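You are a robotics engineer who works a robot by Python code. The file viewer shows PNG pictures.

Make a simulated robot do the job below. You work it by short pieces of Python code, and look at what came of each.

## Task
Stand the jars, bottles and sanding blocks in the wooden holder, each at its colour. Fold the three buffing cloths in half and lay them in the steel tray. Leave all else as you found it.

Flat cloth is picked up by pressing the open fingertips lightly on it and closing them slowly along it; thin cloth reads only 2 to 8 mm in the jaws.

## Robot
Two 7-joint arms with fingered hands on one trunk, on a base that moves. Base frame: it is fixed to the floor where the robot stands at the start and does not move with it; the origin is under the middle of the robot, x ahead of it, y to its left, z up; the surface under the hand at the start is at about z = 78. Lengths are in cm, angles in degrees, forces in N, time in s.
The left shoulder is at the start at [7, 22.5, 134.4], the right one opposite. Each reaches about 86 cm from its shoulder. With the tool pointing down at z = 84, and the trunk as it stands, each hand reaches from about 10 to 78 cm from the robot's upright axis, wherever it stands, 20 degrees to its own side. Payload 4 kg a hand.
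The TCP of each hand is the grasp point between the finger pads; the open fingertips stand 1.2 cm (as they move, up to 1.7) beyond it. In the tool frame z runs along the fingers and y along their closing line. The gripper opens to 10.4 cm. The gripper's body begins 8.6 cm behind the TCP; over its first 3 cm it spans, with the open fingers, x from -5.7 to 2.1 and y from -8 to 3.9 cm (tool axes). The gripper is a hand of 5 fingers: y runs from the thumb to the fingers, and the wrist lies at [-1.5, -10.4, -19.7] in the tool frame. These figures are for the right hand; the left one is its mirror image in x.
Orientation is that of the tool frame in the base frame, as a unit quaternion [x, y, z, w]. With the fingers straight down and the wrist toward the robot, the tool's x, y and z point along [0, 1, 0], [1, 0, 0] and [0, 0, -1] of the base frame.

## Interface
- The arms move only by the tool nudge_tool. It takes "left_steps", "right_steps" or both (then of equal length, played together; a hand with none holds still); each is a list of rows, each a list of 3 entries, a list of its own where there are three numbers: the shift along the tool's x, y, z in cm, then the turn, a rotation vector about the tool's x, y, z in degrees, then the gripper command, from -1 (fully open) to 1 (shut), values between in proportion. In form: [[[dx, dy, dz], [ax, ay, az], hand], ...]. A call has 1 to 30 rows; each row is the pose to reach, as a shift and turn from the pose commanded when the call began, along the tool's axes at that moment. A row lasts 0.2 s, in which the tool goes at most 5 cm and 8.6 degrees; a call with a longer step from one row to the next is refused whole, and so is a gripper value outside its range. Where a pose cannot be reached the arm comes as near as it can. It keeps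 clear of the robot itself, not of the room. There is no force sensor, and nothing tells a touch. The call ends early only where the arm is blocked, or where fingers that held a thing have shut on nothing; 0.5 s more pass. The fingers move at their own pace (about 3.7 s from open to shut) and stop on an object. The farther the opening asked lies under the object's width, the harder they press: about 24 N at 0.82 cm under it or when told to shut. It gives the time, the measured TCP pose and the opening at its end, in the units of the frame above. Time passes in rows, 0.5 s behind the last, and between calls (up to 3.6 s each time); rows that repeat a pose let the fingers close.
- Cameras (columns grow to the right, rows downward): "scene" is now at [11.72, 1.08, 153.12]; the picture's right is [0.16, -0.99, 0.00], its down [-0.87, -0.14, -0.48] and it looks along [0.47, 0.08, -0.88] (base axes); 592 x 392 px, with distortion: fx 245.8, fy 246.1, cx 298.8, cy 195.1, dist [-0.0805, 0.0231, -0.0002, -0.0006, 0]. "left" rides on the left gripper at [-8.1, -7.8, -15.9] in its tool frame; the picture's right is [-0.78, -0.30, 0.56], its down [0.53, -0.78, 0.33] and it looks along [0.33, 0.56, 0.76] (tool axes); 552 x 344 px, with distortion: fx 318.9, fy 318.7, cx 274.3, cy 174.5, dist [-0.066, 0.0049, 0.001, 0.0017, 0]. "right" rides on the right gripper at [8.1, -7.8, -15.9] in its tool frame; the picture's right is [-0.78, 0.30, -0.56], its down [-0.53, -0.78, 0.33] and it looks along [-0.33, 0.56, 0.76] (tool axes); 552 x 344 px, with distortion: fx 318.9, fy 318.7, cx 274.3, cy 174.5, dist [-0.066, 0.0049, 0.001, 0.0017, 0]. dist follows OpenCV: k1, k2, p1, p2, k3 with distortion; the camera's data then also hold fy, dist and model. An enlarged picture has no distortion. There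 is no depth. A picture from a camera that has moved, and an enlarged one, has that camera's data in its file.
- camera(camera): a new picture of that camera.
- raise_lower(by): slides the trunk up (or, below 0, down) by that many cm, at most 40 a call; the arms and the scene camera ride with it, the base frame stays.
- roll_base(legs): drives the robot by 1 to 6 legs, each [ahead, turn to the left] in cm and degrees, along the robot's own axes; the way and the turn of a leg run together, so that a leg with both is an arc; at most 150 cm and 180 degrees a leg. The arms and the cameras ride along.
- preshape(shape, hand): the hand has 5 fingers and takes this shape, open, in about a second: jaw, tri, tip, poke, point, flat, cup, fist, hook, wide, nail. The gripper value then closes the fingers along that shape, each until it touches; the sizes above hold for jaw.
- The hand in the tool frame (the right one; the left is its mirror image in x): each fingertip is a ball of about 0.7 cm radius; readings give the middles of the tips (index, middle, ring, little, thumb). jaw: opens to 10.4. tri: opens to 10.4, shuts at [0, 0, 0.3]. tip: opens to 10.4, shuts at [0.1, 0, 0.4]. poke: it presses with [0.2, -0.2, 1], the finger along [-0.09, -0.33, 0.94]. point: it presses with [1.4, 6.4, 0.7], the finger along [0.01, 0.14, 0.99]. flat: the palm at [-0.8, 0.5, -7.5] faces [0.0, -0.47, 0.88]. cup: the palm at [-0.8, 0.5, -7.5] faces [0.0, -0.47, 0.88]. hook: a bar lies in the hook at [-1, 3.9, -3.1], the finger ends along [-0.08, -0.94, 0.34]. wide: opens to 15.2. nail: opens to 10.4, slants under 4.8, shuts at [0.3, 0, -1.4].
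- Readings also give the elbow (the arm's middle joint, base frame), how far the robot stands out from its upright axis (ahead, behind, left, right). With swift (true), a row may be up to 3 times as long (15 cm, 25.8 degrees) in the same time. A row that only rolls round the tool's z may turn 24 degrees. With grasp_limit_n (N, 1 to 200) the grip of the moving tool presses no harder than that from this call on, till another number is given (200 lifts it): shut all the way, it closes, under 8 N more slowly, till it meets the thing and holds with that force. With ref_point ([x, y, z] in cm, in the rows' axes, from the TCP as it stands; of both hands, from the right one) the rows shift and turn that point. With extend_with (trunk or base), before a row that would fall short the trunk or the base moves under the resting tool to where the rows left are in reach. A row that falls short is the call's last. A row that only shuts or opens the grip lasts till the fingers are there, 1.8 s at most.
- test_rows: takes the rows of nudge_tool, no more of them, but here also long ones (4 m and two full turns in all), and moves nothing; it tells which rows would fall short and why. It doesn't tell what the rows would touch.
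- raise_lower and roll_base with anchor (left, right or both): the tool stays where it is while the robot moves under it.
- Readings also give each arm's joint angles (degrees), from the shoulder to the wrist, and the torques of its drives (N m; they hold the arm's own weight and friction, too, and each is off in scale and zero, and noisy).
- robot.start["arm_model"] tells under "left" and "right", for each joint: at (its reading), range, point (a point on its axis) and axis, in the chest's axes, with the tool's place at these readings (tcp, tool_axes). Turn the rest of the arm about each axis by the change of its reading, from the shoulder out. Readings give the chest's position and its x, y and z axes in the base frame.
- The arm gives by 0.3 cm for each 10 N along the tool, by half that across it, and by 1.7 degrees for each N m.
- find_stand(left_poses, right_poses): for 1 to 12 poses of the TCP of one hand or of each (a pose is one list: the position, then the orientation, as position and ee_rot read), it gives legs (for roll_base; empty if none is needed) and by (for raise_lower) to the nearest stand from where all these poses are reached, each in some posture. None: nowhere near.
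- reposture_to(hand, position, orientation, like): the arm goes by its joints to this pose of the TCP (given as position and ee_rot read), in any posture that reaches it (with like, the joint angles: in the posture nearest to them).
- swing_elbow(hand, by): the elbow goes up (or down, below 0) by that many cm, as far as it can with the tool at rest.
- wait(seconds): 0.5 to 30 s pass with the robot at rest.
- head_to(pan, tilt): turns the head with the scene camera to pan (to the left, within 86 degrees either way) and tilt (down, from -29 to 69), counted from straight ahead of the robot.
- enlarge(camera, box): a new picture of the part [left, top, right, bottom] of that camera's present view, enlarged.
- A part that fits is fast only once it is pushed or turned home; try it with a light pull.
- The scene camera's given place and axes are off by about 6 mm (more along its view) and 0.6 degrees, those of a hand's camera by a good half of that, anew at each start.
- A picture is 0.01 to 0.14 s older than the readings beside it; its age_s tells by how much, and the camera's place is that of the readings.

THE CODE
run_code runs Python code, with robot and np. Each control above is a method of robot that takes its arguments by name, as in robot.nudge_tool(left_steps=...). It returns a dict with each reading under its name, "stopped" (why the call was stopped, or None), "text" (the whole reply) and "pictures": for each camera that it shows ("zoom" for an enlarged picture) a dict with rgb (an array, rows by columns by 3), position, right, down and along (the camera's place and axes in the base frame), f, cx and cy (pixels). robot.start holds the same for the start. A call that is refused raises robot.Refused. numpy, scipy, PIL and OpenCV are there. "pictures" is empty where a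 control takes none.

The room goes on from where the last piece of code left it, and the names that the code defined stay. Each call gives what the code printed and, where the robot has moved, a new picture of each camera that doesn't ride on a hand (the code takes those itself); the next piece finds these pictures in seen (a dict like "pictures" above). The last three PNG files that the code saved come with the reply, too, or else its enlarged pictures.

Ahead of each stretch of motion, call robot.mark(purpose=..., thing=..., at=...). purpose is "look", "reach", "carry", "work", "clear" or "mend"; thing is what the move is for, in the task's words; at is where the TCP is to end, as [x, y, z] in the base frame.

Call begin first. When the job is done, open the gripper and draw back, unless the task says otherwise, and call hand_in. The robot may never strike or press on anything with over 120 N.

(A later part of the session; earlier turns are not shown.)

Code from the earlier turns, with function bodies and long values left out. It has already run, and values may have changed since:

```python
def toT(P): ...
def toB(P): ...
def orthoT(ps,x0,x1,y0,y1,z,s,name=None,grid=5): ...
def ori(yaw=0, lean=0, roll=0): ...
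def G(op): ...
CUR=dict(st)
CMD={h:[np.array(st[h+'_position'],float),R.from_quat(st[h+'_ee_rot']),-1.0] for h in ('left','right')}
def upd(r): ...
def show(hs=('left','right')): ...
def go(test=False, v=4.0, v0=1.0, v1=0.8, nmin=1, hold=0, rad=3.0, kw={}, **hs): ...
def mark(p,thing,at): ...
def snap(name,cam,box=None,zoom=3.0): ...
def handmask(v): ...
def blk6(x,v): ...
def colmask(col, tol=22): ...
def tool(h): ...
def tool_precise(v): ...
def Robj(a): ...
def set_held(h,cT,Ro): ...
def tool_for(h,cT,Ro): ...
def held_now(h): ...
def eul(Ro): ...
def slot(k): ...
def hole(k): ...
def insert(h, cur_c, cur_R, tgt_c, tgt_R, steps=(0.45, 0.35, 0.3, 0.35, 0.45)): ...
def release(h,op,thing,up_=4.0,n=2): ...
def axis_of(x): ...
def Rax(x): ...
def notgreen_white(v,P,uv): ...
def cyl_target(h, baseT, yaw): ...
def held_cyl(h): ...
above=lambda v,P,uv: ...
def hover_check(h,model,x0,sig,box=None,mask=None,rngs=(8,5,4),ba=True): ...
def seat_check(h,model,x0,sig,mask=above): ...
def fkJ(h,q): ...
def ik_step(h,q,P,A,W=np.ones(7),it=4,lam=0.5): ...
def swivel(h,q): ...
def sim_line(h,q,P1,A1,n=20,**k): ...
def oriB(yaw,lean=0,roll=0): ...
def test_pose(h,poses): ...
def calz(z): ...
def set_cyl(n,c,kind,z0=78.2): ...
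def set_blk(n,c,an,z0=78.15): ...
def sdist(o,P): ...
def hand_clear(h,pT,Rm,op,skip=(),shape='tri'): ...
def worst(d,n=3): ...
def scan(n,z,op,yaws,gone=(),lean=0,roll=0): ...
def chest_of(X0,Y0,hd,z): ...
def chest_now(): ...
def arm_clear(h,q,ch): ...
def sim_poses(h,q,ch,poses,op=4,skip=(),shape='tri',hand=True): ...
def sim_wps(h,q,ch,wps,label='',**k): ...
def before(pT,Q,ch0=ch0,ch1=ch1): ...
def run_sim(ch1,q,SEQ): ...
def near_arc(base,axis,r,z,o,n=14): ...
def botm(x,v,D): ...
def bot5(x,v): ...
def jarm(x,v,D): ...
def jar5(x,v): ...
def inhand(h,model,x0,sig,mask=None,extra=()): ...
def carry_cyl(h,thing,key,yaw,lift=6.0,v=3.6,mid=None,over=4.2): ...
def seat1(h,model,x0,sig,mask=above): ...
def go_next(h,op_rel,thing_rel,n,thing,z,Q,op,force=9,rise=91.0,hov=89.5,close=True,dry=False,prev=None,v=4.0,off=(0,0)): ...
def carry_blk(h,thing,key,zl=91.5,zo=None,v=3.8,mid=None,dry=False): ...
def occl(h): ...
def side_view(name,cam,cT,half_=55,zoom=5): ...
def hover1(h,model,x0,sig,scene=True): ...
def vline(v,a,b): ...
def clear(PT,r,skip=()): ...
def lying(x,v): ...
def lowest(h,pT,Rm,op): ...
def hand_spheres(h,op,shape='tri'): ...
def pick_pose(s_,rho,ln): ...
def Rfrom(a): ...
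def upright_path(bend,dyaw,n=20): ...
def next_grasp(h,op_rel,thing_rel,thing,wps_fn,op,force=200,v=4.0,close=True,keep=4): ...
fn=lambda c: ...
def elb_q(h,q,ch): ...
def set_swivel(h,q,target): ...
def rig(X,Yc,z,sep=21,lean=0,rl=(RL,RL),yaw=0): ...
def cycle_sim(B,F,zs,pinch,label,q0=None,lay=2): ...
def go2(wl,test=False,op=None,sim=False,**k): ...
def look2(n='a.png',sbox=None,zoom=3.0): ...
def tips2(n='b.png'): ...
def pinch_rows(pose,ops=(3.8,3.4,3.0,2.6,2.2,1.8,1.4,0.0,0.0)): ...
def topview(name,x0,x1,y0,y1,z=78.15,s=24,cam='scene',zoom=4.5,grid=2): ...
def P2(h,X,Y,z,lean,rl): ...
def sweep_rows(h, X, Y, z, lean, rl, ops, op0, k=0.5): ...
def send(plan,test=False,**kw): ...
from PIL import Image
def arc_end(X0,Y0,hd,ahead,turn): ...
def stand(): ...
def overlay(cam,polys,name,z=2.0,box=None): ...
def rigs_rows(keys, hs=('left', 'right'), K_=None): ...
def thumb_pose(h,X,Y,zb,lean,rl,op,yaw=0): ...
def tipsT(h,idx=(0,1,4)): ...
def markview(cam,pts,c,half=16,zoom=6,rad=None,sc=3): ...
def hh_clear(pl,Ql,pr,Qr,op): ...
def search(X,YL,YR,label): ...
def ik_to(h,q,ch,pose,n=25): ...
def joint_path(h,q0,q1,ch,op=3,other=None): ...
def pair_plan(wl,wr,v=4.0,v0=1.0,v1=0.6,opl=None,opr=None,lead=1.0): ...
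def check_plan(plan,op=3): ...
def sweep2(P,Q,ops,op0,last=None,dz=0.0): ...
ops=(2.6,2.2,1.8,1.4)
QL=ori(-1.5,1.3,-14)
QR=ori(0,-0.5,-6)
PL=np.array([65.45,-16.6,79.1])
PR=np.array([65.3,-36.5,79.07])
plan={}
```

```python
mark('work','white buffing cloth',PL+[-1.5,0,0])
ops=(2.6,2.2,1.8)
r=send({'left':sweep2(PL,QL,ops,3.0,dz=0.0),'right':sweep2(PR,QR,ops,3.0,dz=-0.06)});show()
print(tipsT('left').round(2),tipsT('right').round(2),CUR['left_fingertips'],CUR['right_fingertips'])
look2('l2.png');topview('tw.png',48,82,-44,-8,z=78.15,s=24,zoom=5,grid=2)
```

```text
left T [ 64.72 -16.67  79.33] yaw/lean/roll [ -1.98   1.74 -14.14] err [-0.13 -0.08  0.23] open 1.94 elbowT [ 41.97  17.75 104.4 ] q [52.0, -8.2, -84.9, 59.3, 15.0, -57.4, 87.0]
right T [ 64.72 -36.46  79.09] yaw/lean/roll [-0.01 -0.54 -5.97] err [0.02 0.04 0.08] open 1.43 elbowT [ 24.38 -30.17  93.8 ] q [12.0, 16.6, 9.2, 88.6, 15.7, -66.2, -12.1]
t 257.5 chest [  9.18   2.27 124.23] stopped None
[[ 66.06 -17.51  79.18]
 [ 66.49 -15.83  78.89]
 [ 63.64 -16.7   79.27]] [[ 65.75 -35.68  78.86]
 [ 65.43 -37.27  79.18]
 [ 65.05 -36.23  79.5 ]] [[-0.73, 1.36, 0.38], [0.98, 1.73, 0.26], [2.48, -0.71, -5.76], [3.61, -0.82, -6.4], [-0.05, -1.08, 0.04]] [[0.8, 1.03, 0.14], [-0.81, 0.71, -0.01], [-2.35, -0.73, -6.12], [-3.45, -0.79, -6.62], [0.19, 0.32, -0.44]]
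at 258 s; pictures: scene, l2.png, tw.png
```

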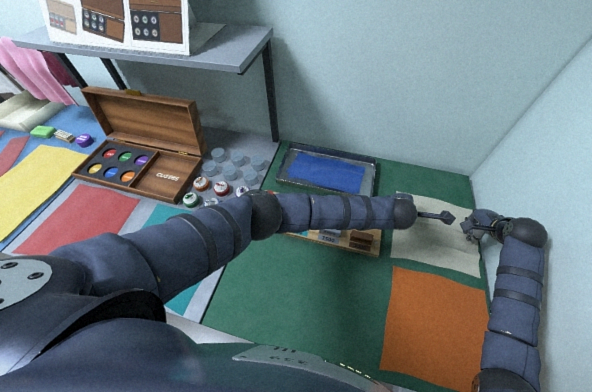

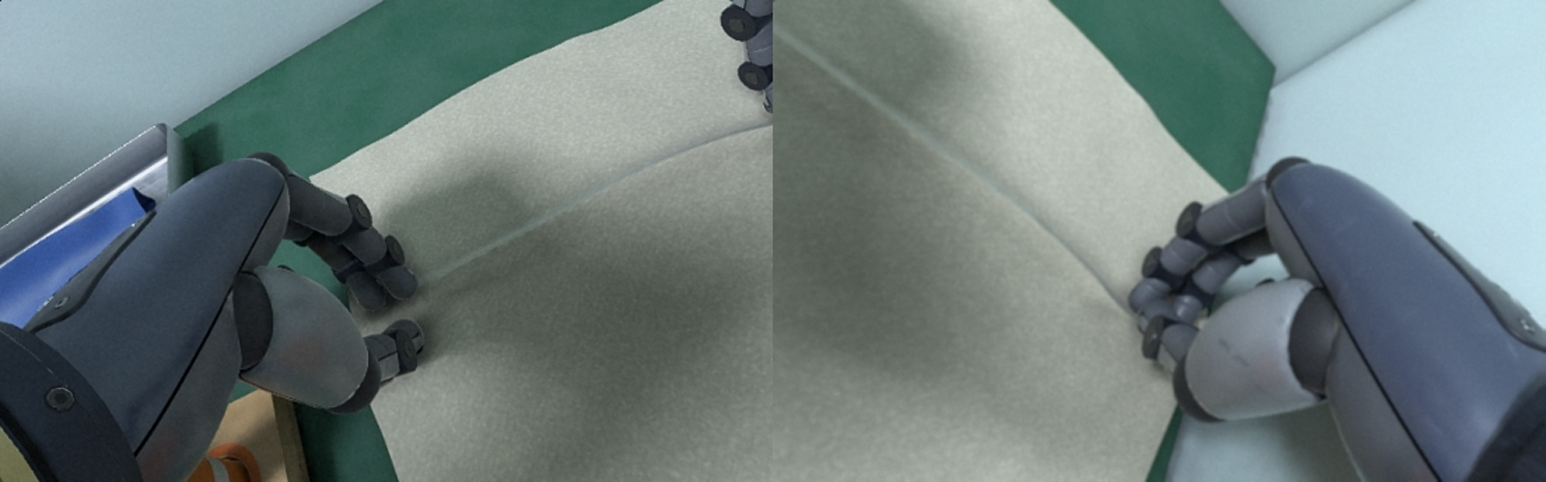

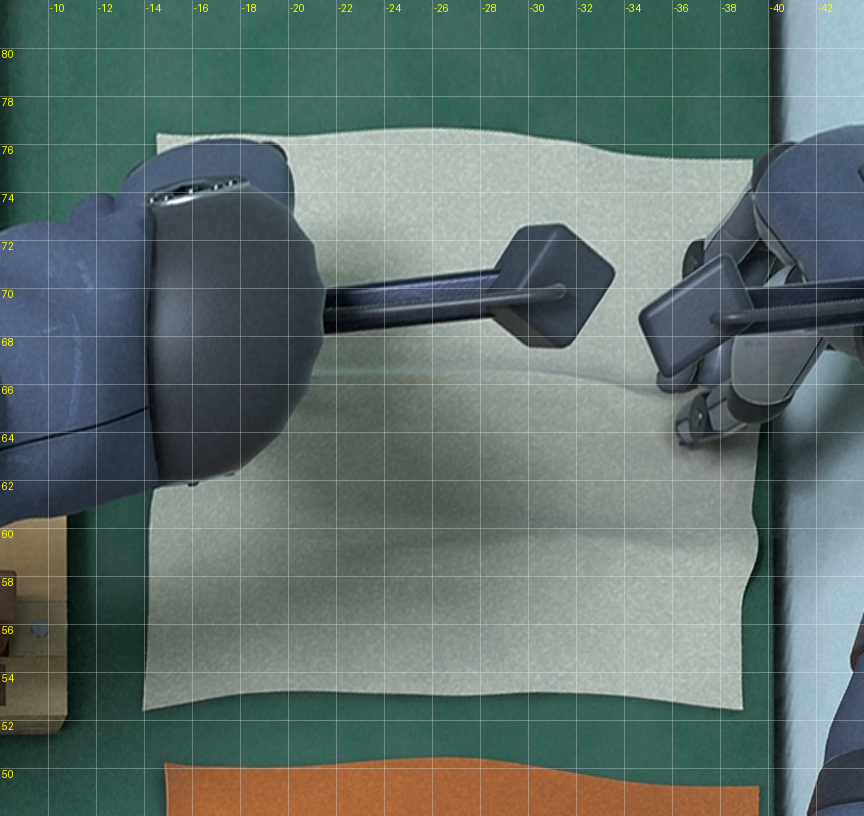

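```python
r=robot.camera(camera='right');print({k:r[k] for k in r if 'fingertips' in k or 'opening' in k or k=='clock'})
a=snap('a','left',[200,130,400,330],2.6)['rgb'];b=snap('b','right',[152,130,352,330],2.6)['rgb']
hh_=min(a.shape[0],b.shape[0]);Image.fromarray(np.hstack([a[:hh_],b[:hh_]])).save('a.png')
topview('tw.png',54,72,-44,-28,z=78.15,s=56,zoom=6,grid=1)
```

```text
{}
at 258 s; pictures: a.png, tw.png
```

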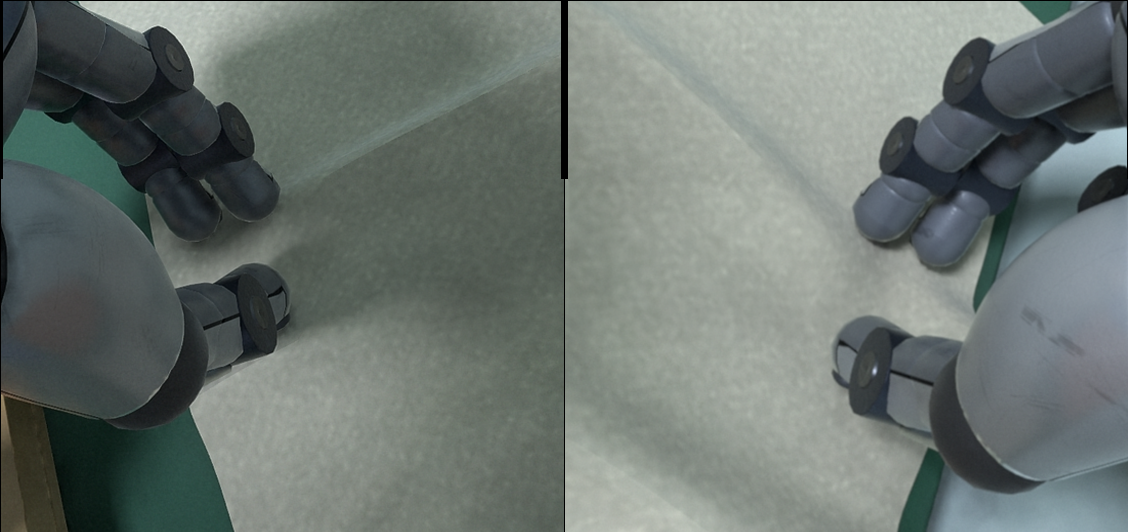

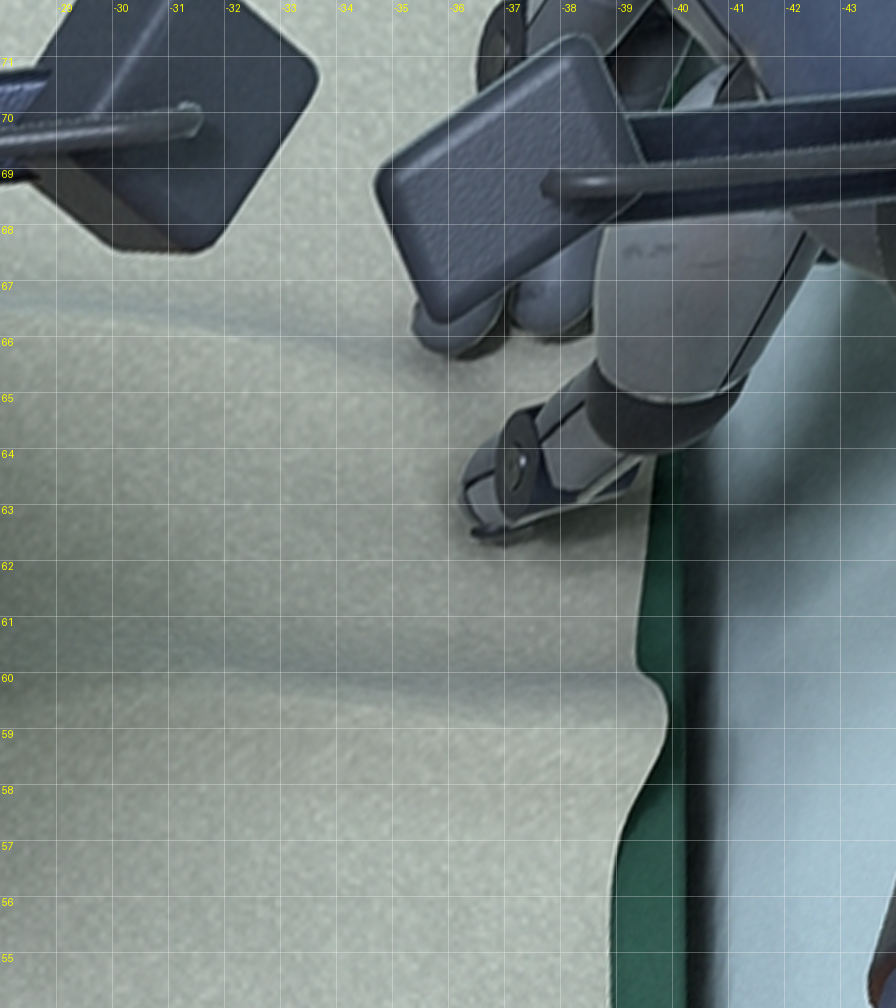

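```python
r=robot.wait(seconds=0.5);upd(r);show()
print(tipsT('left').round(2),tipsT('right').round(2),CUR['left_fingertips'],CUR['right_fingertips'])
topview('tw.png',50,80,-42,-10,z=78.15,s=34,zoom=6,grid=1);look2('l2.png')
```

```text
left T [ 64.63 -16.62  79.36] yaw/lean/roll [ -1.98   1.76 -13.98] err [-0.22 -0.03  0.26] open 1.7 elbowT [ 41.97  17.75 104.4 ] q [52.0, -8.2, -85.0, 59.3, 15.0, -57.5, 87.0]
right T [ 64.56 -36.49  79.25] yaw/lean/roll [ 0.08 -0.55 -5.98] err [-0.14  0.01  0.24] open 1.89 elbowT [ 24.28 -30.15  93.8 ] q [11.9, 16.7, 9.2, 88.9, 15.8, -66.5, -12.1]
t 258.9 chest [  9.06   2.29 124.22] stopped None
[[ 65.95 -17.66  79.19]
 [ 66.4  -15.85  78.9 ]
 [ 63.35 -16.62  79.05]] [[ 66.17 -35.58  78.81]
 [ 66.22 -37.41  78.95]
 [ 62.67 -36.45  78.99]] [[-0.92, 1.35, 0.45], [0.92, 1.74, 0.3], [2.48, -0.67, -5.82], [3.7, -0.78, -6.39], [0.03, -1.28, 0.27]] [[0.95, 1.61, 0.33], [-0.88, 1.66, 0.38], [-2.52, -0.78, -5.43], [-3.51, -0.84, -6.15], [0.07, -1.89, 0.27]]
at 259 s; pictures: scene, tw.png, l2.png
```

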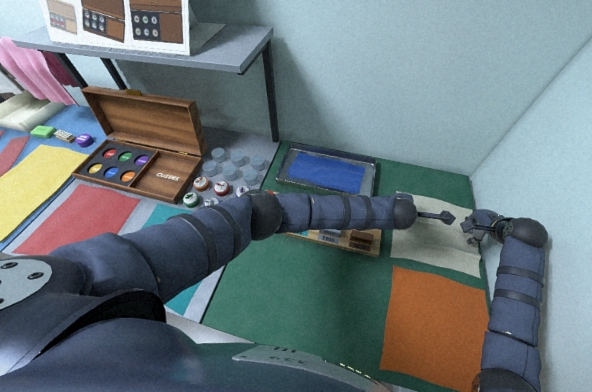

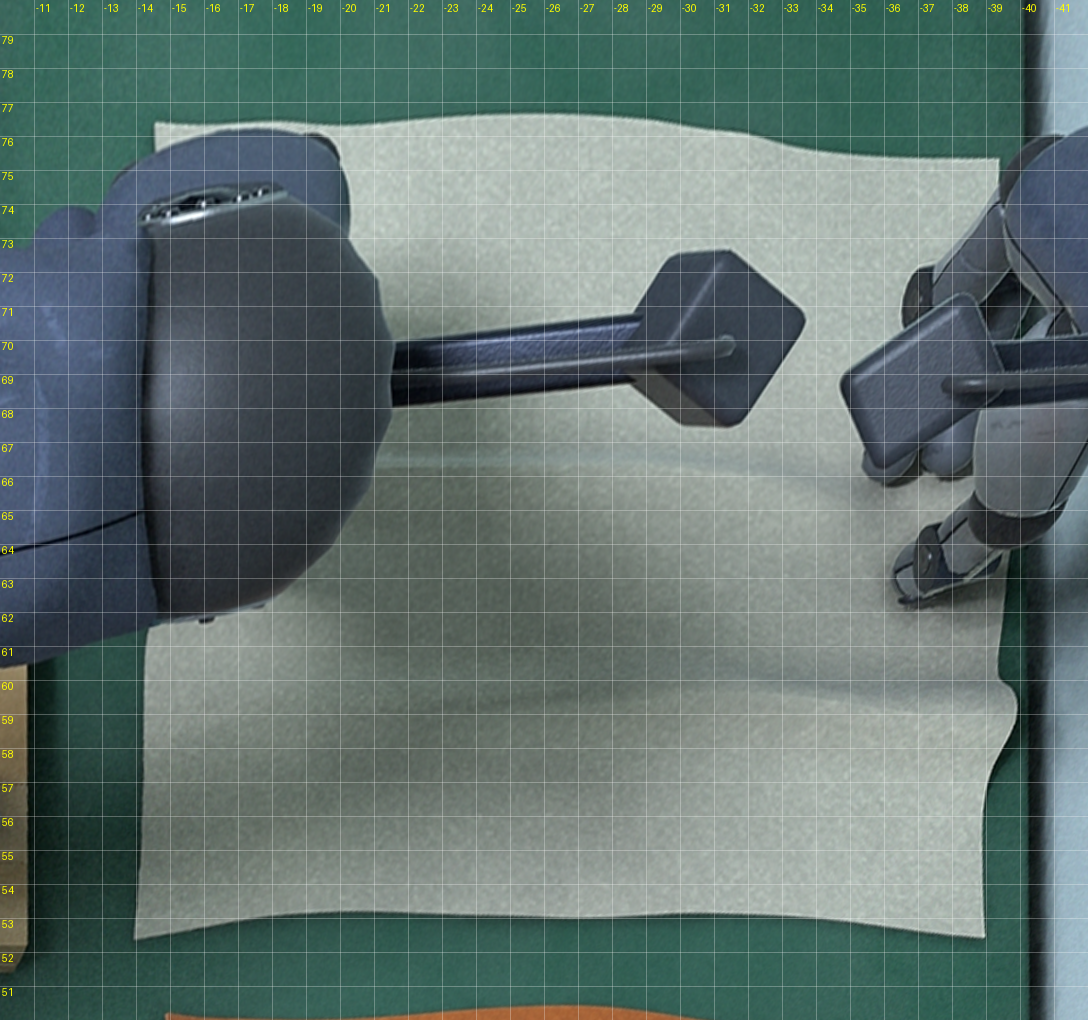

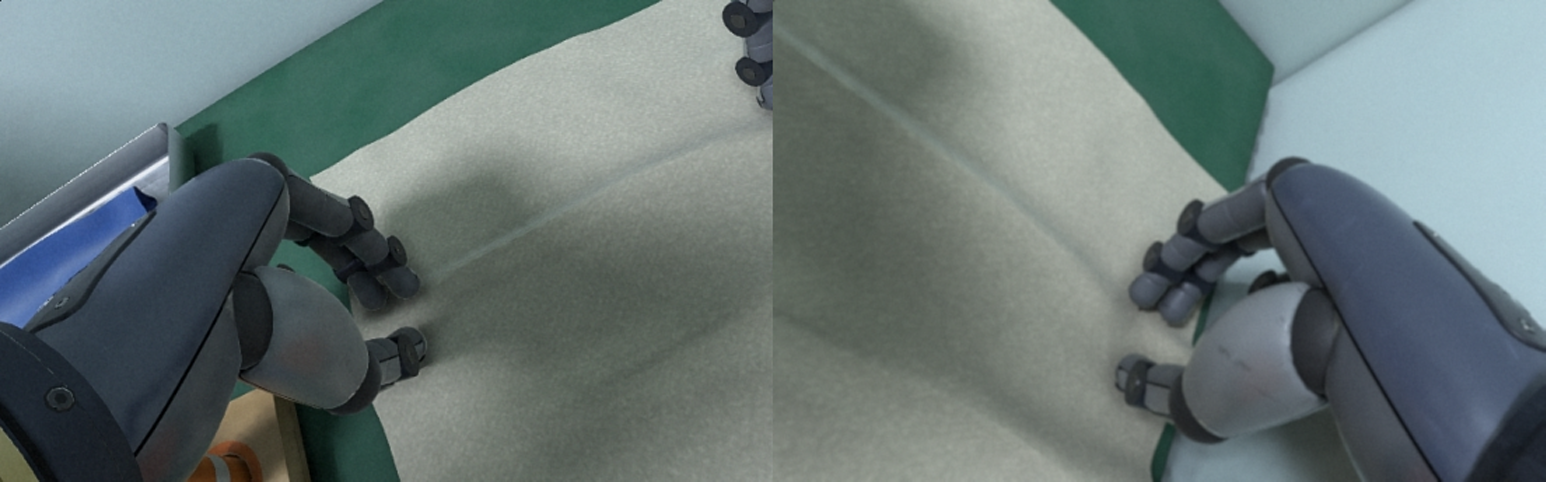

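```python
QL=ori(-1.5,2.3,-14);QR=ori(0,0.5,-6)
opL,opR=2.75,3.45
PL=np.array([64.45,-16.6,79.17]);PR=np.array([63.42,-36.5,79.07])
plan={}
for h,P,Q,op,o0 in (('left',PL,QL,opL,1.8),('right',PR,QR,opR,1.8)):
    c=toT(CMD[h][0]);c[2]=P[2]
    ps=[(toB(c+(P-c)*t+[0,0,dz]),Q) for t,dz in ((0,0.9),(0.2,1.4),(0.6,1.5),(0.95,1.3),(1,0.8),(1,0.35),(1,0.0))]
    plan[h]=(ps,[G(o0)]+[G(op)]*6)
mark('mend','white buffing cloth',PL)
r=send(plan,grasp_limit_n=12);show()
print(tipsT('left').round(2),tipsT('right').round(2))
topview('tw.png',50,80,-42,-10,z=78.15,s=30,zoom=6,grid=1);look2('l2.png')
```

```text
left T [ 64.24 -16.66  79.38] yaw/lean/roll [ -1.57   2.37 -13.87] err [-0.21 -0.06  0.21] open 2.62 elbowT [ 41.99  17.85 104.4 ] q [52.1, -8.0, -86.1, 60.5, 14.2, -58.5, 89.0]
right T [ 63.43 -36.5   79.27] yaw/lean/roll [-0.06  0.53 -5.83] err [ 0.01 -0.    0.2 ] open 3.43 elbowT [ 22.85 -30.2   93.5 ] q [9.2, 16.7, 10.1, 91.8, 16.6, -65.9, -12.0]
t 260.8 chest [  9.11   2.28 124.24] stopped None
[[ 66.18 -17.6   79.33]
 [ 66.32 -16.04  78.93]
 [ 62.15 -16.7   79.01]] [[ 65.94 -35.61  78.89]
 [ 65.85 -37.45  78.96]
 [ 60.98 -36.52  78.94]]
at 261 s; pictures: scene, tw.png, l2.png
```

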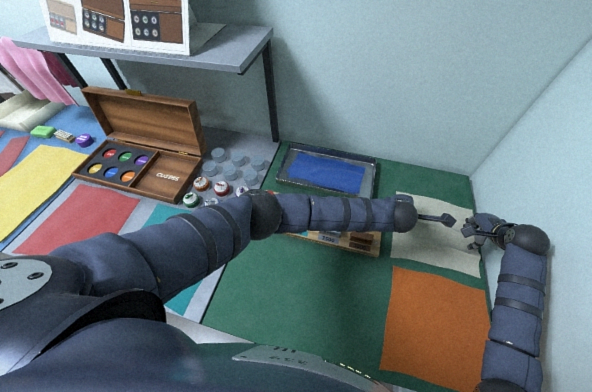

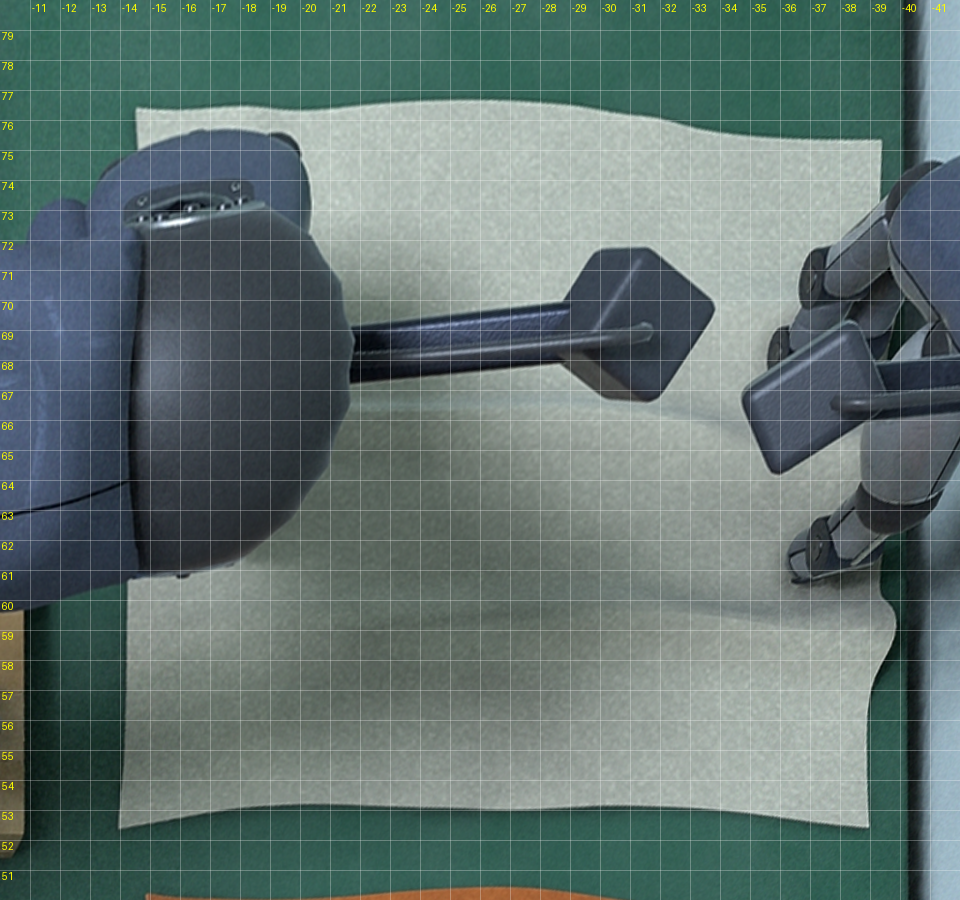

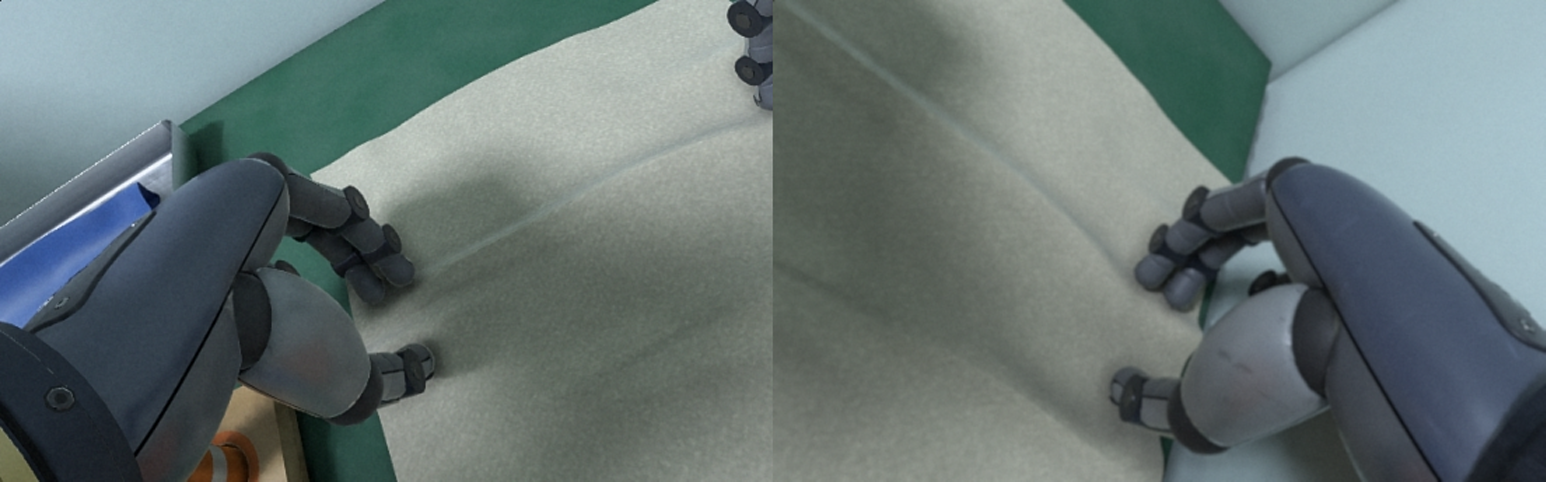

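```python
def sweep3(P,Q,ops,op0,sgn=1,dz=-0.1):
    ps=[];gs=[];last=op0
    d=toT(Q.apply([0,1,0]));d[2]=0;d/=np.linalg.norm(d)
    for o in ops:
        eff=o if o>0 else max(last-0.5,0.1);last=eff
        b=0.5*(op0-eff);ps.append((toB(P+sgn*d*b+[0,0,dz*min(1,(op0-eff)/1.6)]),Q));gs.append(G(max(o,0)))
    return ps,gs
mark('work','white buffing cloth',PL+[1.3,0,0])
plan={'left':sweep3(PL,QL,(2.75,2.38,2.01,1.64,1.27,0,0,0,0),2.75,dz=-0.06),'right':sweep3(PR,QR,(3.0,2.57,2.14,1.71,1.28,0,0,0,0),3.45)}
r=send(plan);show()
print(tipsT('left').round(2),tipsT('right').round(2),CUR['left_fingertips'],CUR['right_fingertips'])
topview('tw.png',50,80,-42,-10,z=78.15,s=30,zoom=6,grid=1);look2('l2.png')
```

```text
left T [ 65.57 -16.63  79.21] yaw/lean/roll [ -1.56   2.28 -13.95] err [-0.21 -0.01  0.1 ] open 0.81 elbowT [ 42.08  17.22 104.8 ] q [52.6, -9.1, -85.4, 56.8, 15.2, -56.3, 87.3]
right T [ 65.1  -36.43  79.09] yaw/lean/roll [ 0.03  0.54 -5.67] err [0.01 0.07 0.12] open 0.76 elbowT [ 24.38 -30.17  93.8 ] q [12.0, 16.6, 9.2, 88.2, 16.2, -64.9, -12.2]
t 263.1 chest [  9.16   2.28 124.22] stopped None
[[ 66.42 -17.38  79.21]
 [ 66.24 -15.82  78.89]
 [ 65.44 -16.73  79.26]] [[ 65.88 -35.85  78.87]
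 [ 65.71 -37.34  79.05]
 [ 65.14 -36.26  79.23]] [[-0.7, 0.86, 0.21], [0.88, 0.64, 0.14], [2.51, -0.5, -6.45], [3.7, -0.53, -6.98], [-0.11, -0.13, -0.03]] [[0.6, 0.77, 0.17], [-0.9, 0.6, 0.14], [-2.44, -0.54, -6.57], [-3.68, -0.44, -7.15], [0.15, 0.04, -0.16]]
at 263 s; pictures: scene, tw.png, l2.png
```

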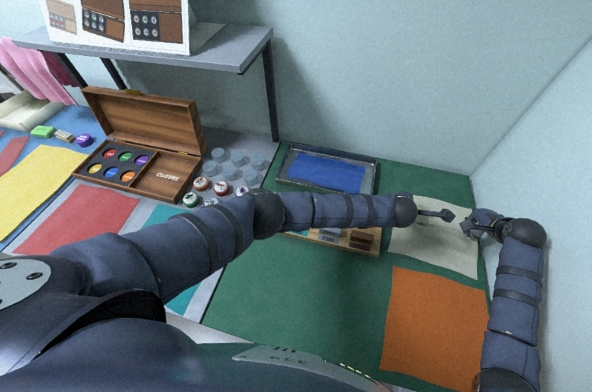

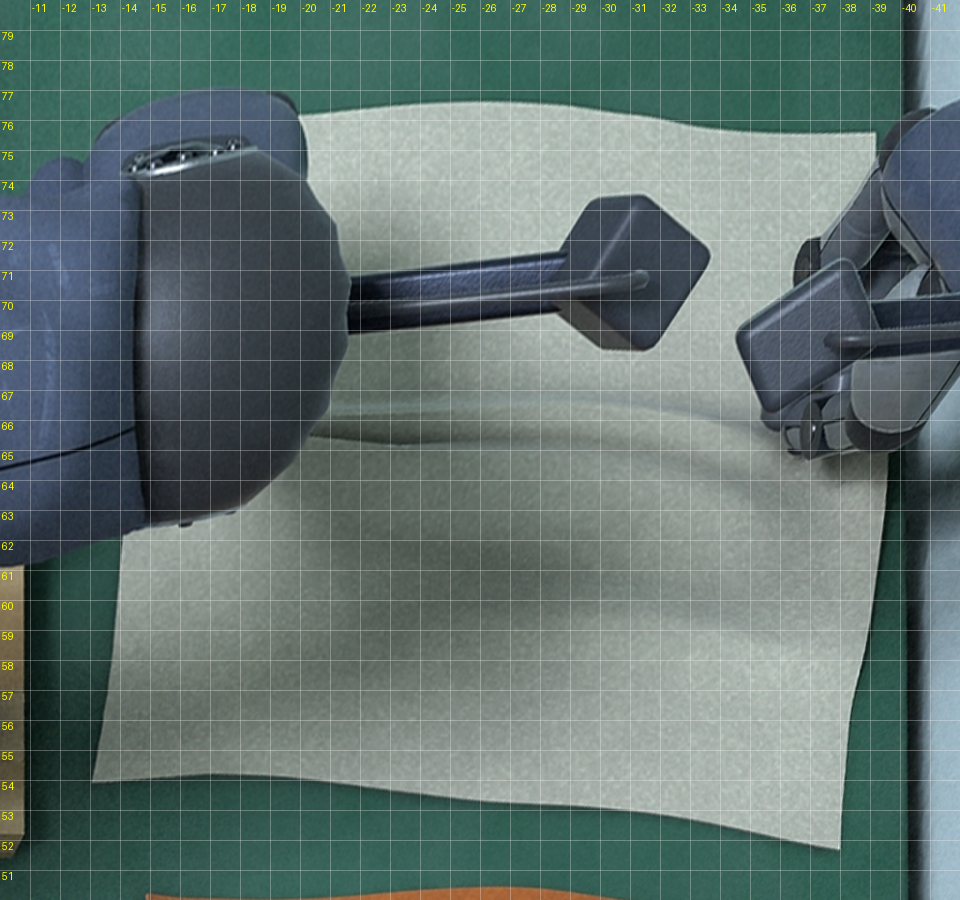

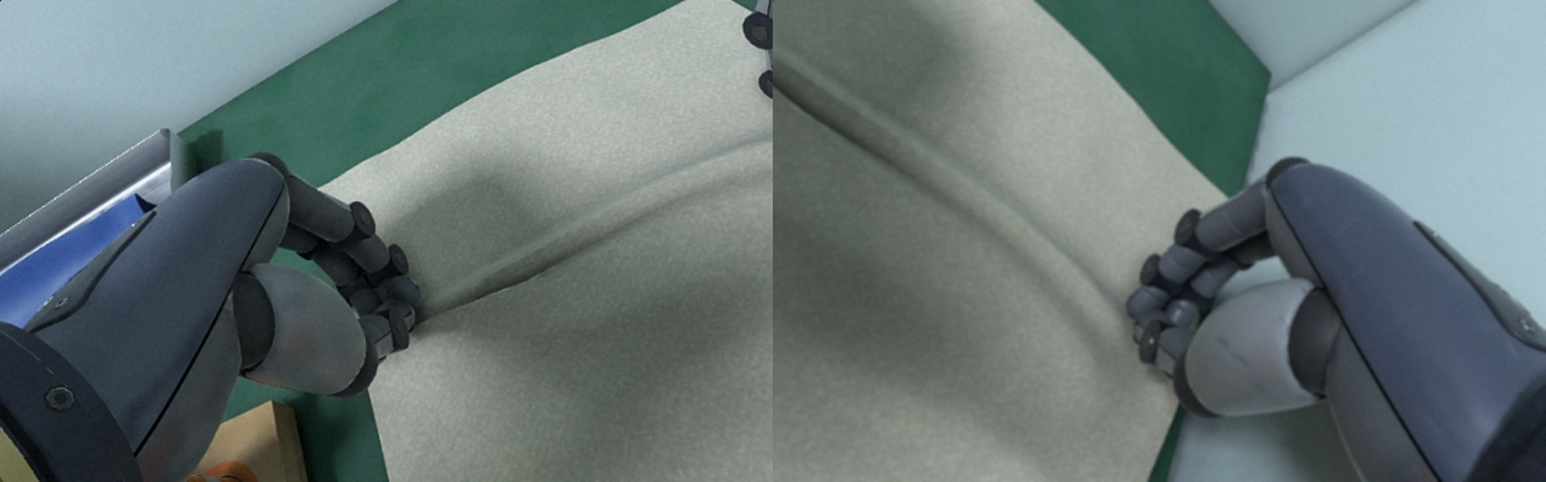

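```python
print(robot.start['arm_model']['left']['range'],robot.start['arm_model']['right']['range'])
QLf=ori(-1.5,-7,-14);QRf=ori(0,-7,-6)
def finger_pose(h,Q,X,Y,zc,op):
    # TCP so that the lowest finger's centre is at X,zc ; Y is the TCP's
    t=toT(Q.apply(np.array([[0.88,op/2+0.72,0.38],[-0.88,op/2+0.72,0.38]])));k=t[:,2].argmin()
    return np.array([X-t[k,0],Y,zc-t[k,2]])
FL0=finger_pose('left',QLf,57.8,-16.8,78.68,1.3);FR0=finger_pose('right',QRf,55.8,-36.5,78.68,1.3)
FL1=FL0+[-3.0,0,0];FR1=FR0+[-1.7,0,0];print(FL0,FR0)
cL=toT(CMD['left'][0]);cR=toT(CMD['right'][0])
wl=[(cL+[-0.3,0,2.6],QL,1.2),(FL0+[0,0,2.2],QLf,1.5),(FL0,QLf)];wr=[(cR+[-0.3,0,2.6],QR,1.2),(FR0+[0,0,2.2],QRf,1.5),(FR0,QRf)]
plan=pair_plan(wl,wr,v=2.0,v0=0.6,v1=0.35,opl=1.3,opr=1.3)
for h,a,b,Q in (('left',FL0,FL1,QLf),('right',FR0,FR1,QRf)):
    p,g=plan[h];p=[(CMD[h][0]+[0,0,0.15],CMD[h][1]),(CMD[h][0]+[0,0,0.3],CMD[h][1])]+p+[(toB(a+(b-a)*t),Q) for t in (0.15,0.38,0.62,0.85,1.0)]
    plan[h]=(p,[G(1.3)]*len(p))
r=check_plan(plan,op=1.3)
```

```text
[[-66.0, 170.0], [-23.0, 147.0], [-147.0, 147.0], [2.0, 144.0], [-164.0, 164.0], [-115.0, 115.0], [-172.0, 172.0]] [[-66.0, 170.0], [-23.0, 147.0], [-147.0, 147.0], [2.0, 144.0], [-164.0, 164.0], [-115.0, 115.0], [-172.0, 172.0]]
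[ 56.47 -16.8   79.42] [ 54.49 -36.5   79.31]
left elbow [ 41.  20. 102.] reach 58.3 err 0.0 [ 48.  -4. -87.  79.  18. -71.  91.] | arm:bot_orange 7.5 arm:bot_purple 9.2 | bot_orange 1.4 holder 2.2 blk_brown 2.5
right elbow [ 15. -31.  93.] reach 48.8 err 0.0 [ -5.  18.  15. 109.  18. -77. -10.] | arm:rwall 1.9 arm:table 8.2 | rwall 1.3 bot_orange 17.5 holder 18.9
hh [0.2 0.2 0.2 0.2 0.2 0.3 0.3 0.4 0.5 0.5 0.5 0.5 0.5 0.5 0.4 0.3 0.3 0.3]
18 rows: ['every row is in reach']
at 263 s; pictures: scene
```

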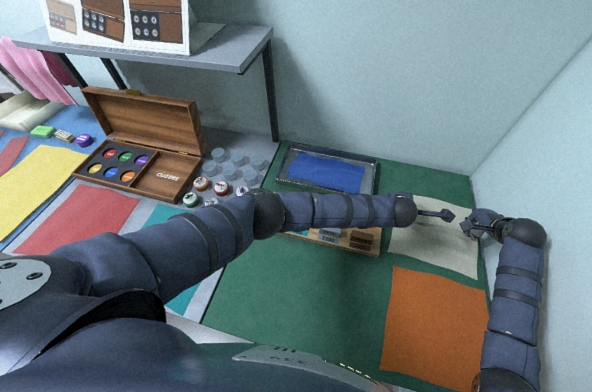

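```python
mark('mend','white buffing cloth',FL1)
r=send(plan);show()
print(tipsT('left').round(2),tipsT('right').round(2))
topview('tw.png',47,80,-42,-10,z=78.15,s=30,zoom=6,grid=1);look2('l2.png')
```

```text
left T [ 53.48 -16.76  79.61] yaw/lean/roll [ -1.85  -6.54 -14.12] err [0.01 0.04 0.19] open 1.22 elbowT [ 40.65  20.53 102.3 ] q [47.6, -3.3, -87.5, 79.6, 17.5, -71.2, 91.5]
right T [ 52.91 -36.47  79.44] yaw/lean/roll [-0.15 -6.74 -6.08] err [0.12 0.03 0.13] open 1.4 elbowT [ 15.06 -30.5   93.  ] q [-4.9, 17.1, 14.8, 108.5, 17.9, -76.4, -10.3]
t 267.2 chest [  9.21   2.27 124.4 ] stopped None
[[ 54.7  -17.74  79.36]
 [ 54.83 -16.05  78.8 ]
 [ 51.98 -16.7   79.46]] [[ 54.13 -35.62  78.83]
 [ 54.05 -37.32  79.01]
 [ 51.34 -36.56  79.24]]
at 267 s; pictures: scene, tw.png, l2.png
```

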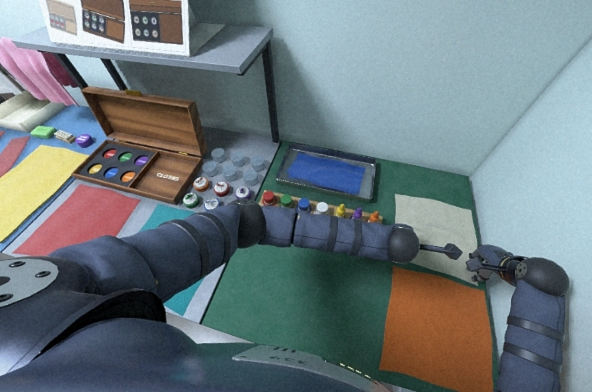

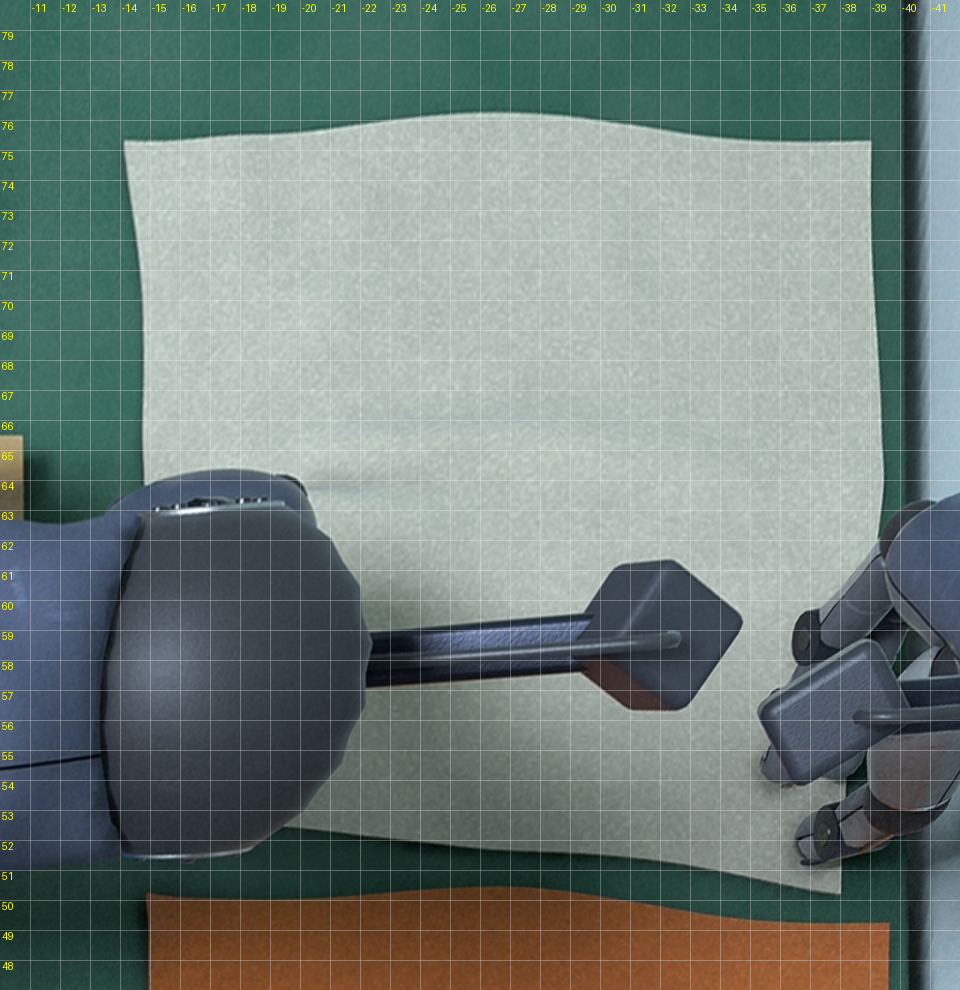

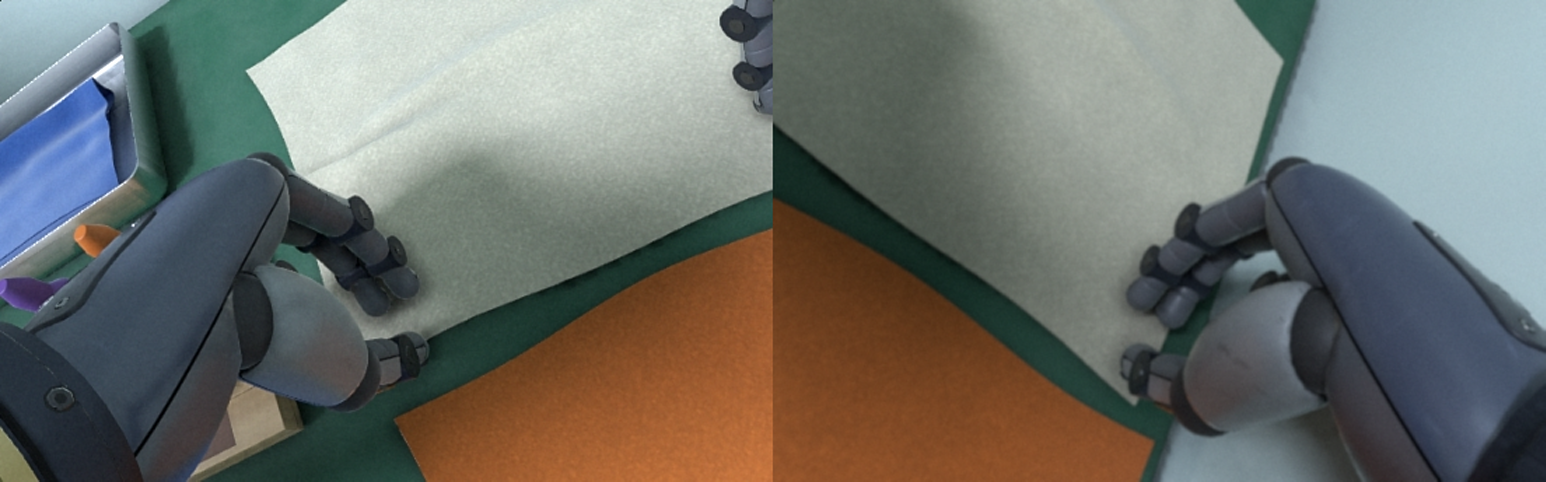

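```python
p=snap('a','left',[160,20,400,160],5);Image.fromarray(p['rgb']).save('a.png')
p=snap('a','left',None,2.5);orthoT([p],48,80,-38,-10,78.15,34,'b.png',grid=1)
```

```text
at 267 s; pictures: a.png, b.png
```

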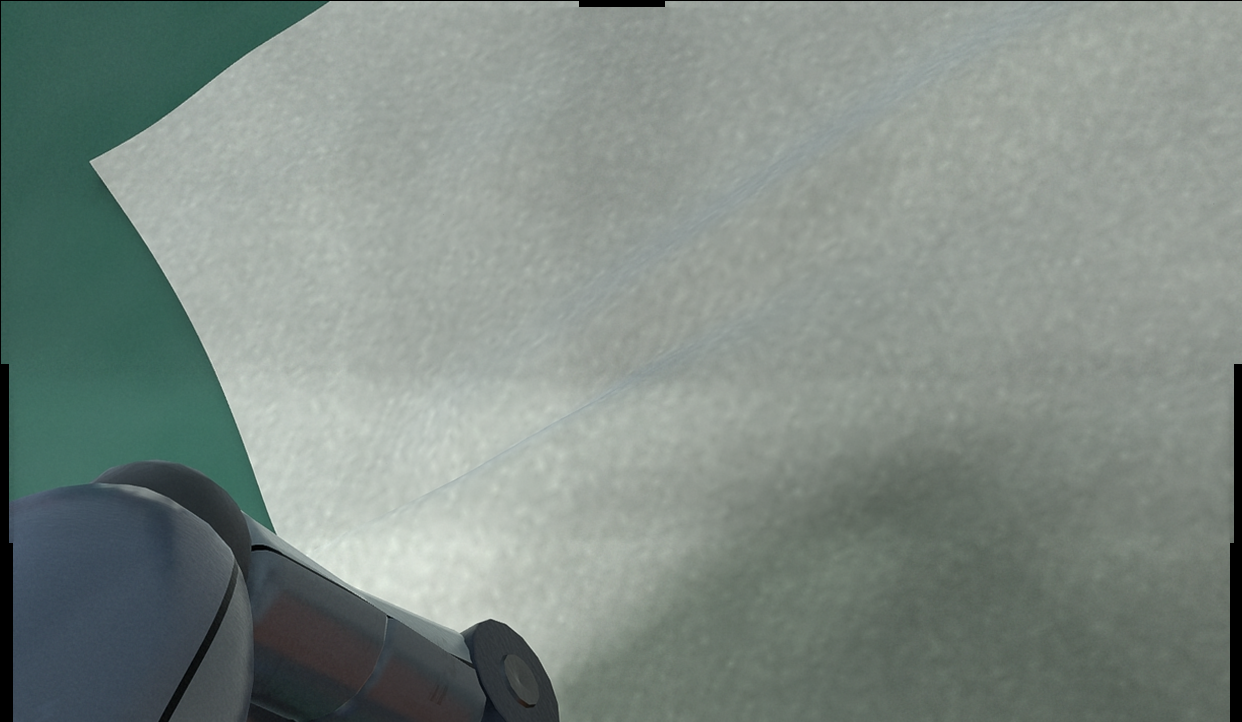

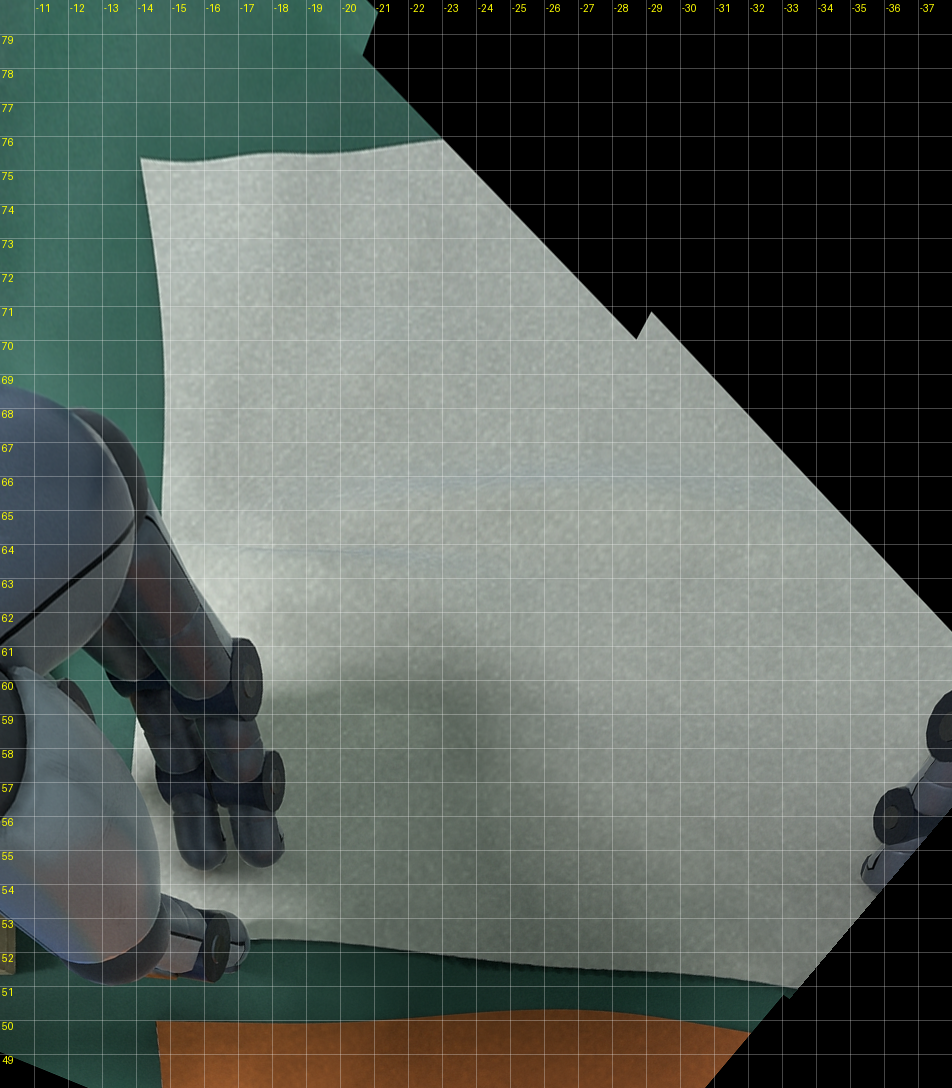

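```python
FL2=FL1+[-1.65,0,0]
ps=[(toB(FL1+(FL2-FL1)*t),QLf) for t in (0.2,0.5,0.8,1.0)]
r=send({'left':(ps,[G(1.3)]*4)});show();print(tipsT('left').round(2))
topview('tw.png',47,80,-42,-10,z=78.15,s=30,zoom=6,grid=1)
p=snap('a','left',None,2.5);orthoT([p],48,80,-38,-10,78.15,30,'b.png',grid=1)
```

```text
left T [ 51.64 -16.8   79.56] yaw/lean/roll [ -1.83  -6.63 -14.19] err [-0.18 -0.    0.14] open 1.24 elbowT [ 40.08  20.74 101.7 ] q [46.2, -3.0, -88.1, 82.4, 16.0, -73.2, 92.9]
right T [ 52.85 -36.41  79.5 ] yaw/lean/roll [-0.06 -6.82 -5.99] err [0.06 0.09 0.19] open 1.24 elbowT [ 15.16 -30.52  93.  ] q [-4.9, 17.2, 14.7, 108.6, 18.0, -76.6, -10.3]
t 268.6 chest [  9.16   2.28 124.4 ] stopped None
[[ 52.86 -17.78  79.31]
 [ 52.93 -16.11  78.95]
 [ 50.15 -16.74  79.41]]
at 269 s; pictures: scene, tw.png, b.png
```

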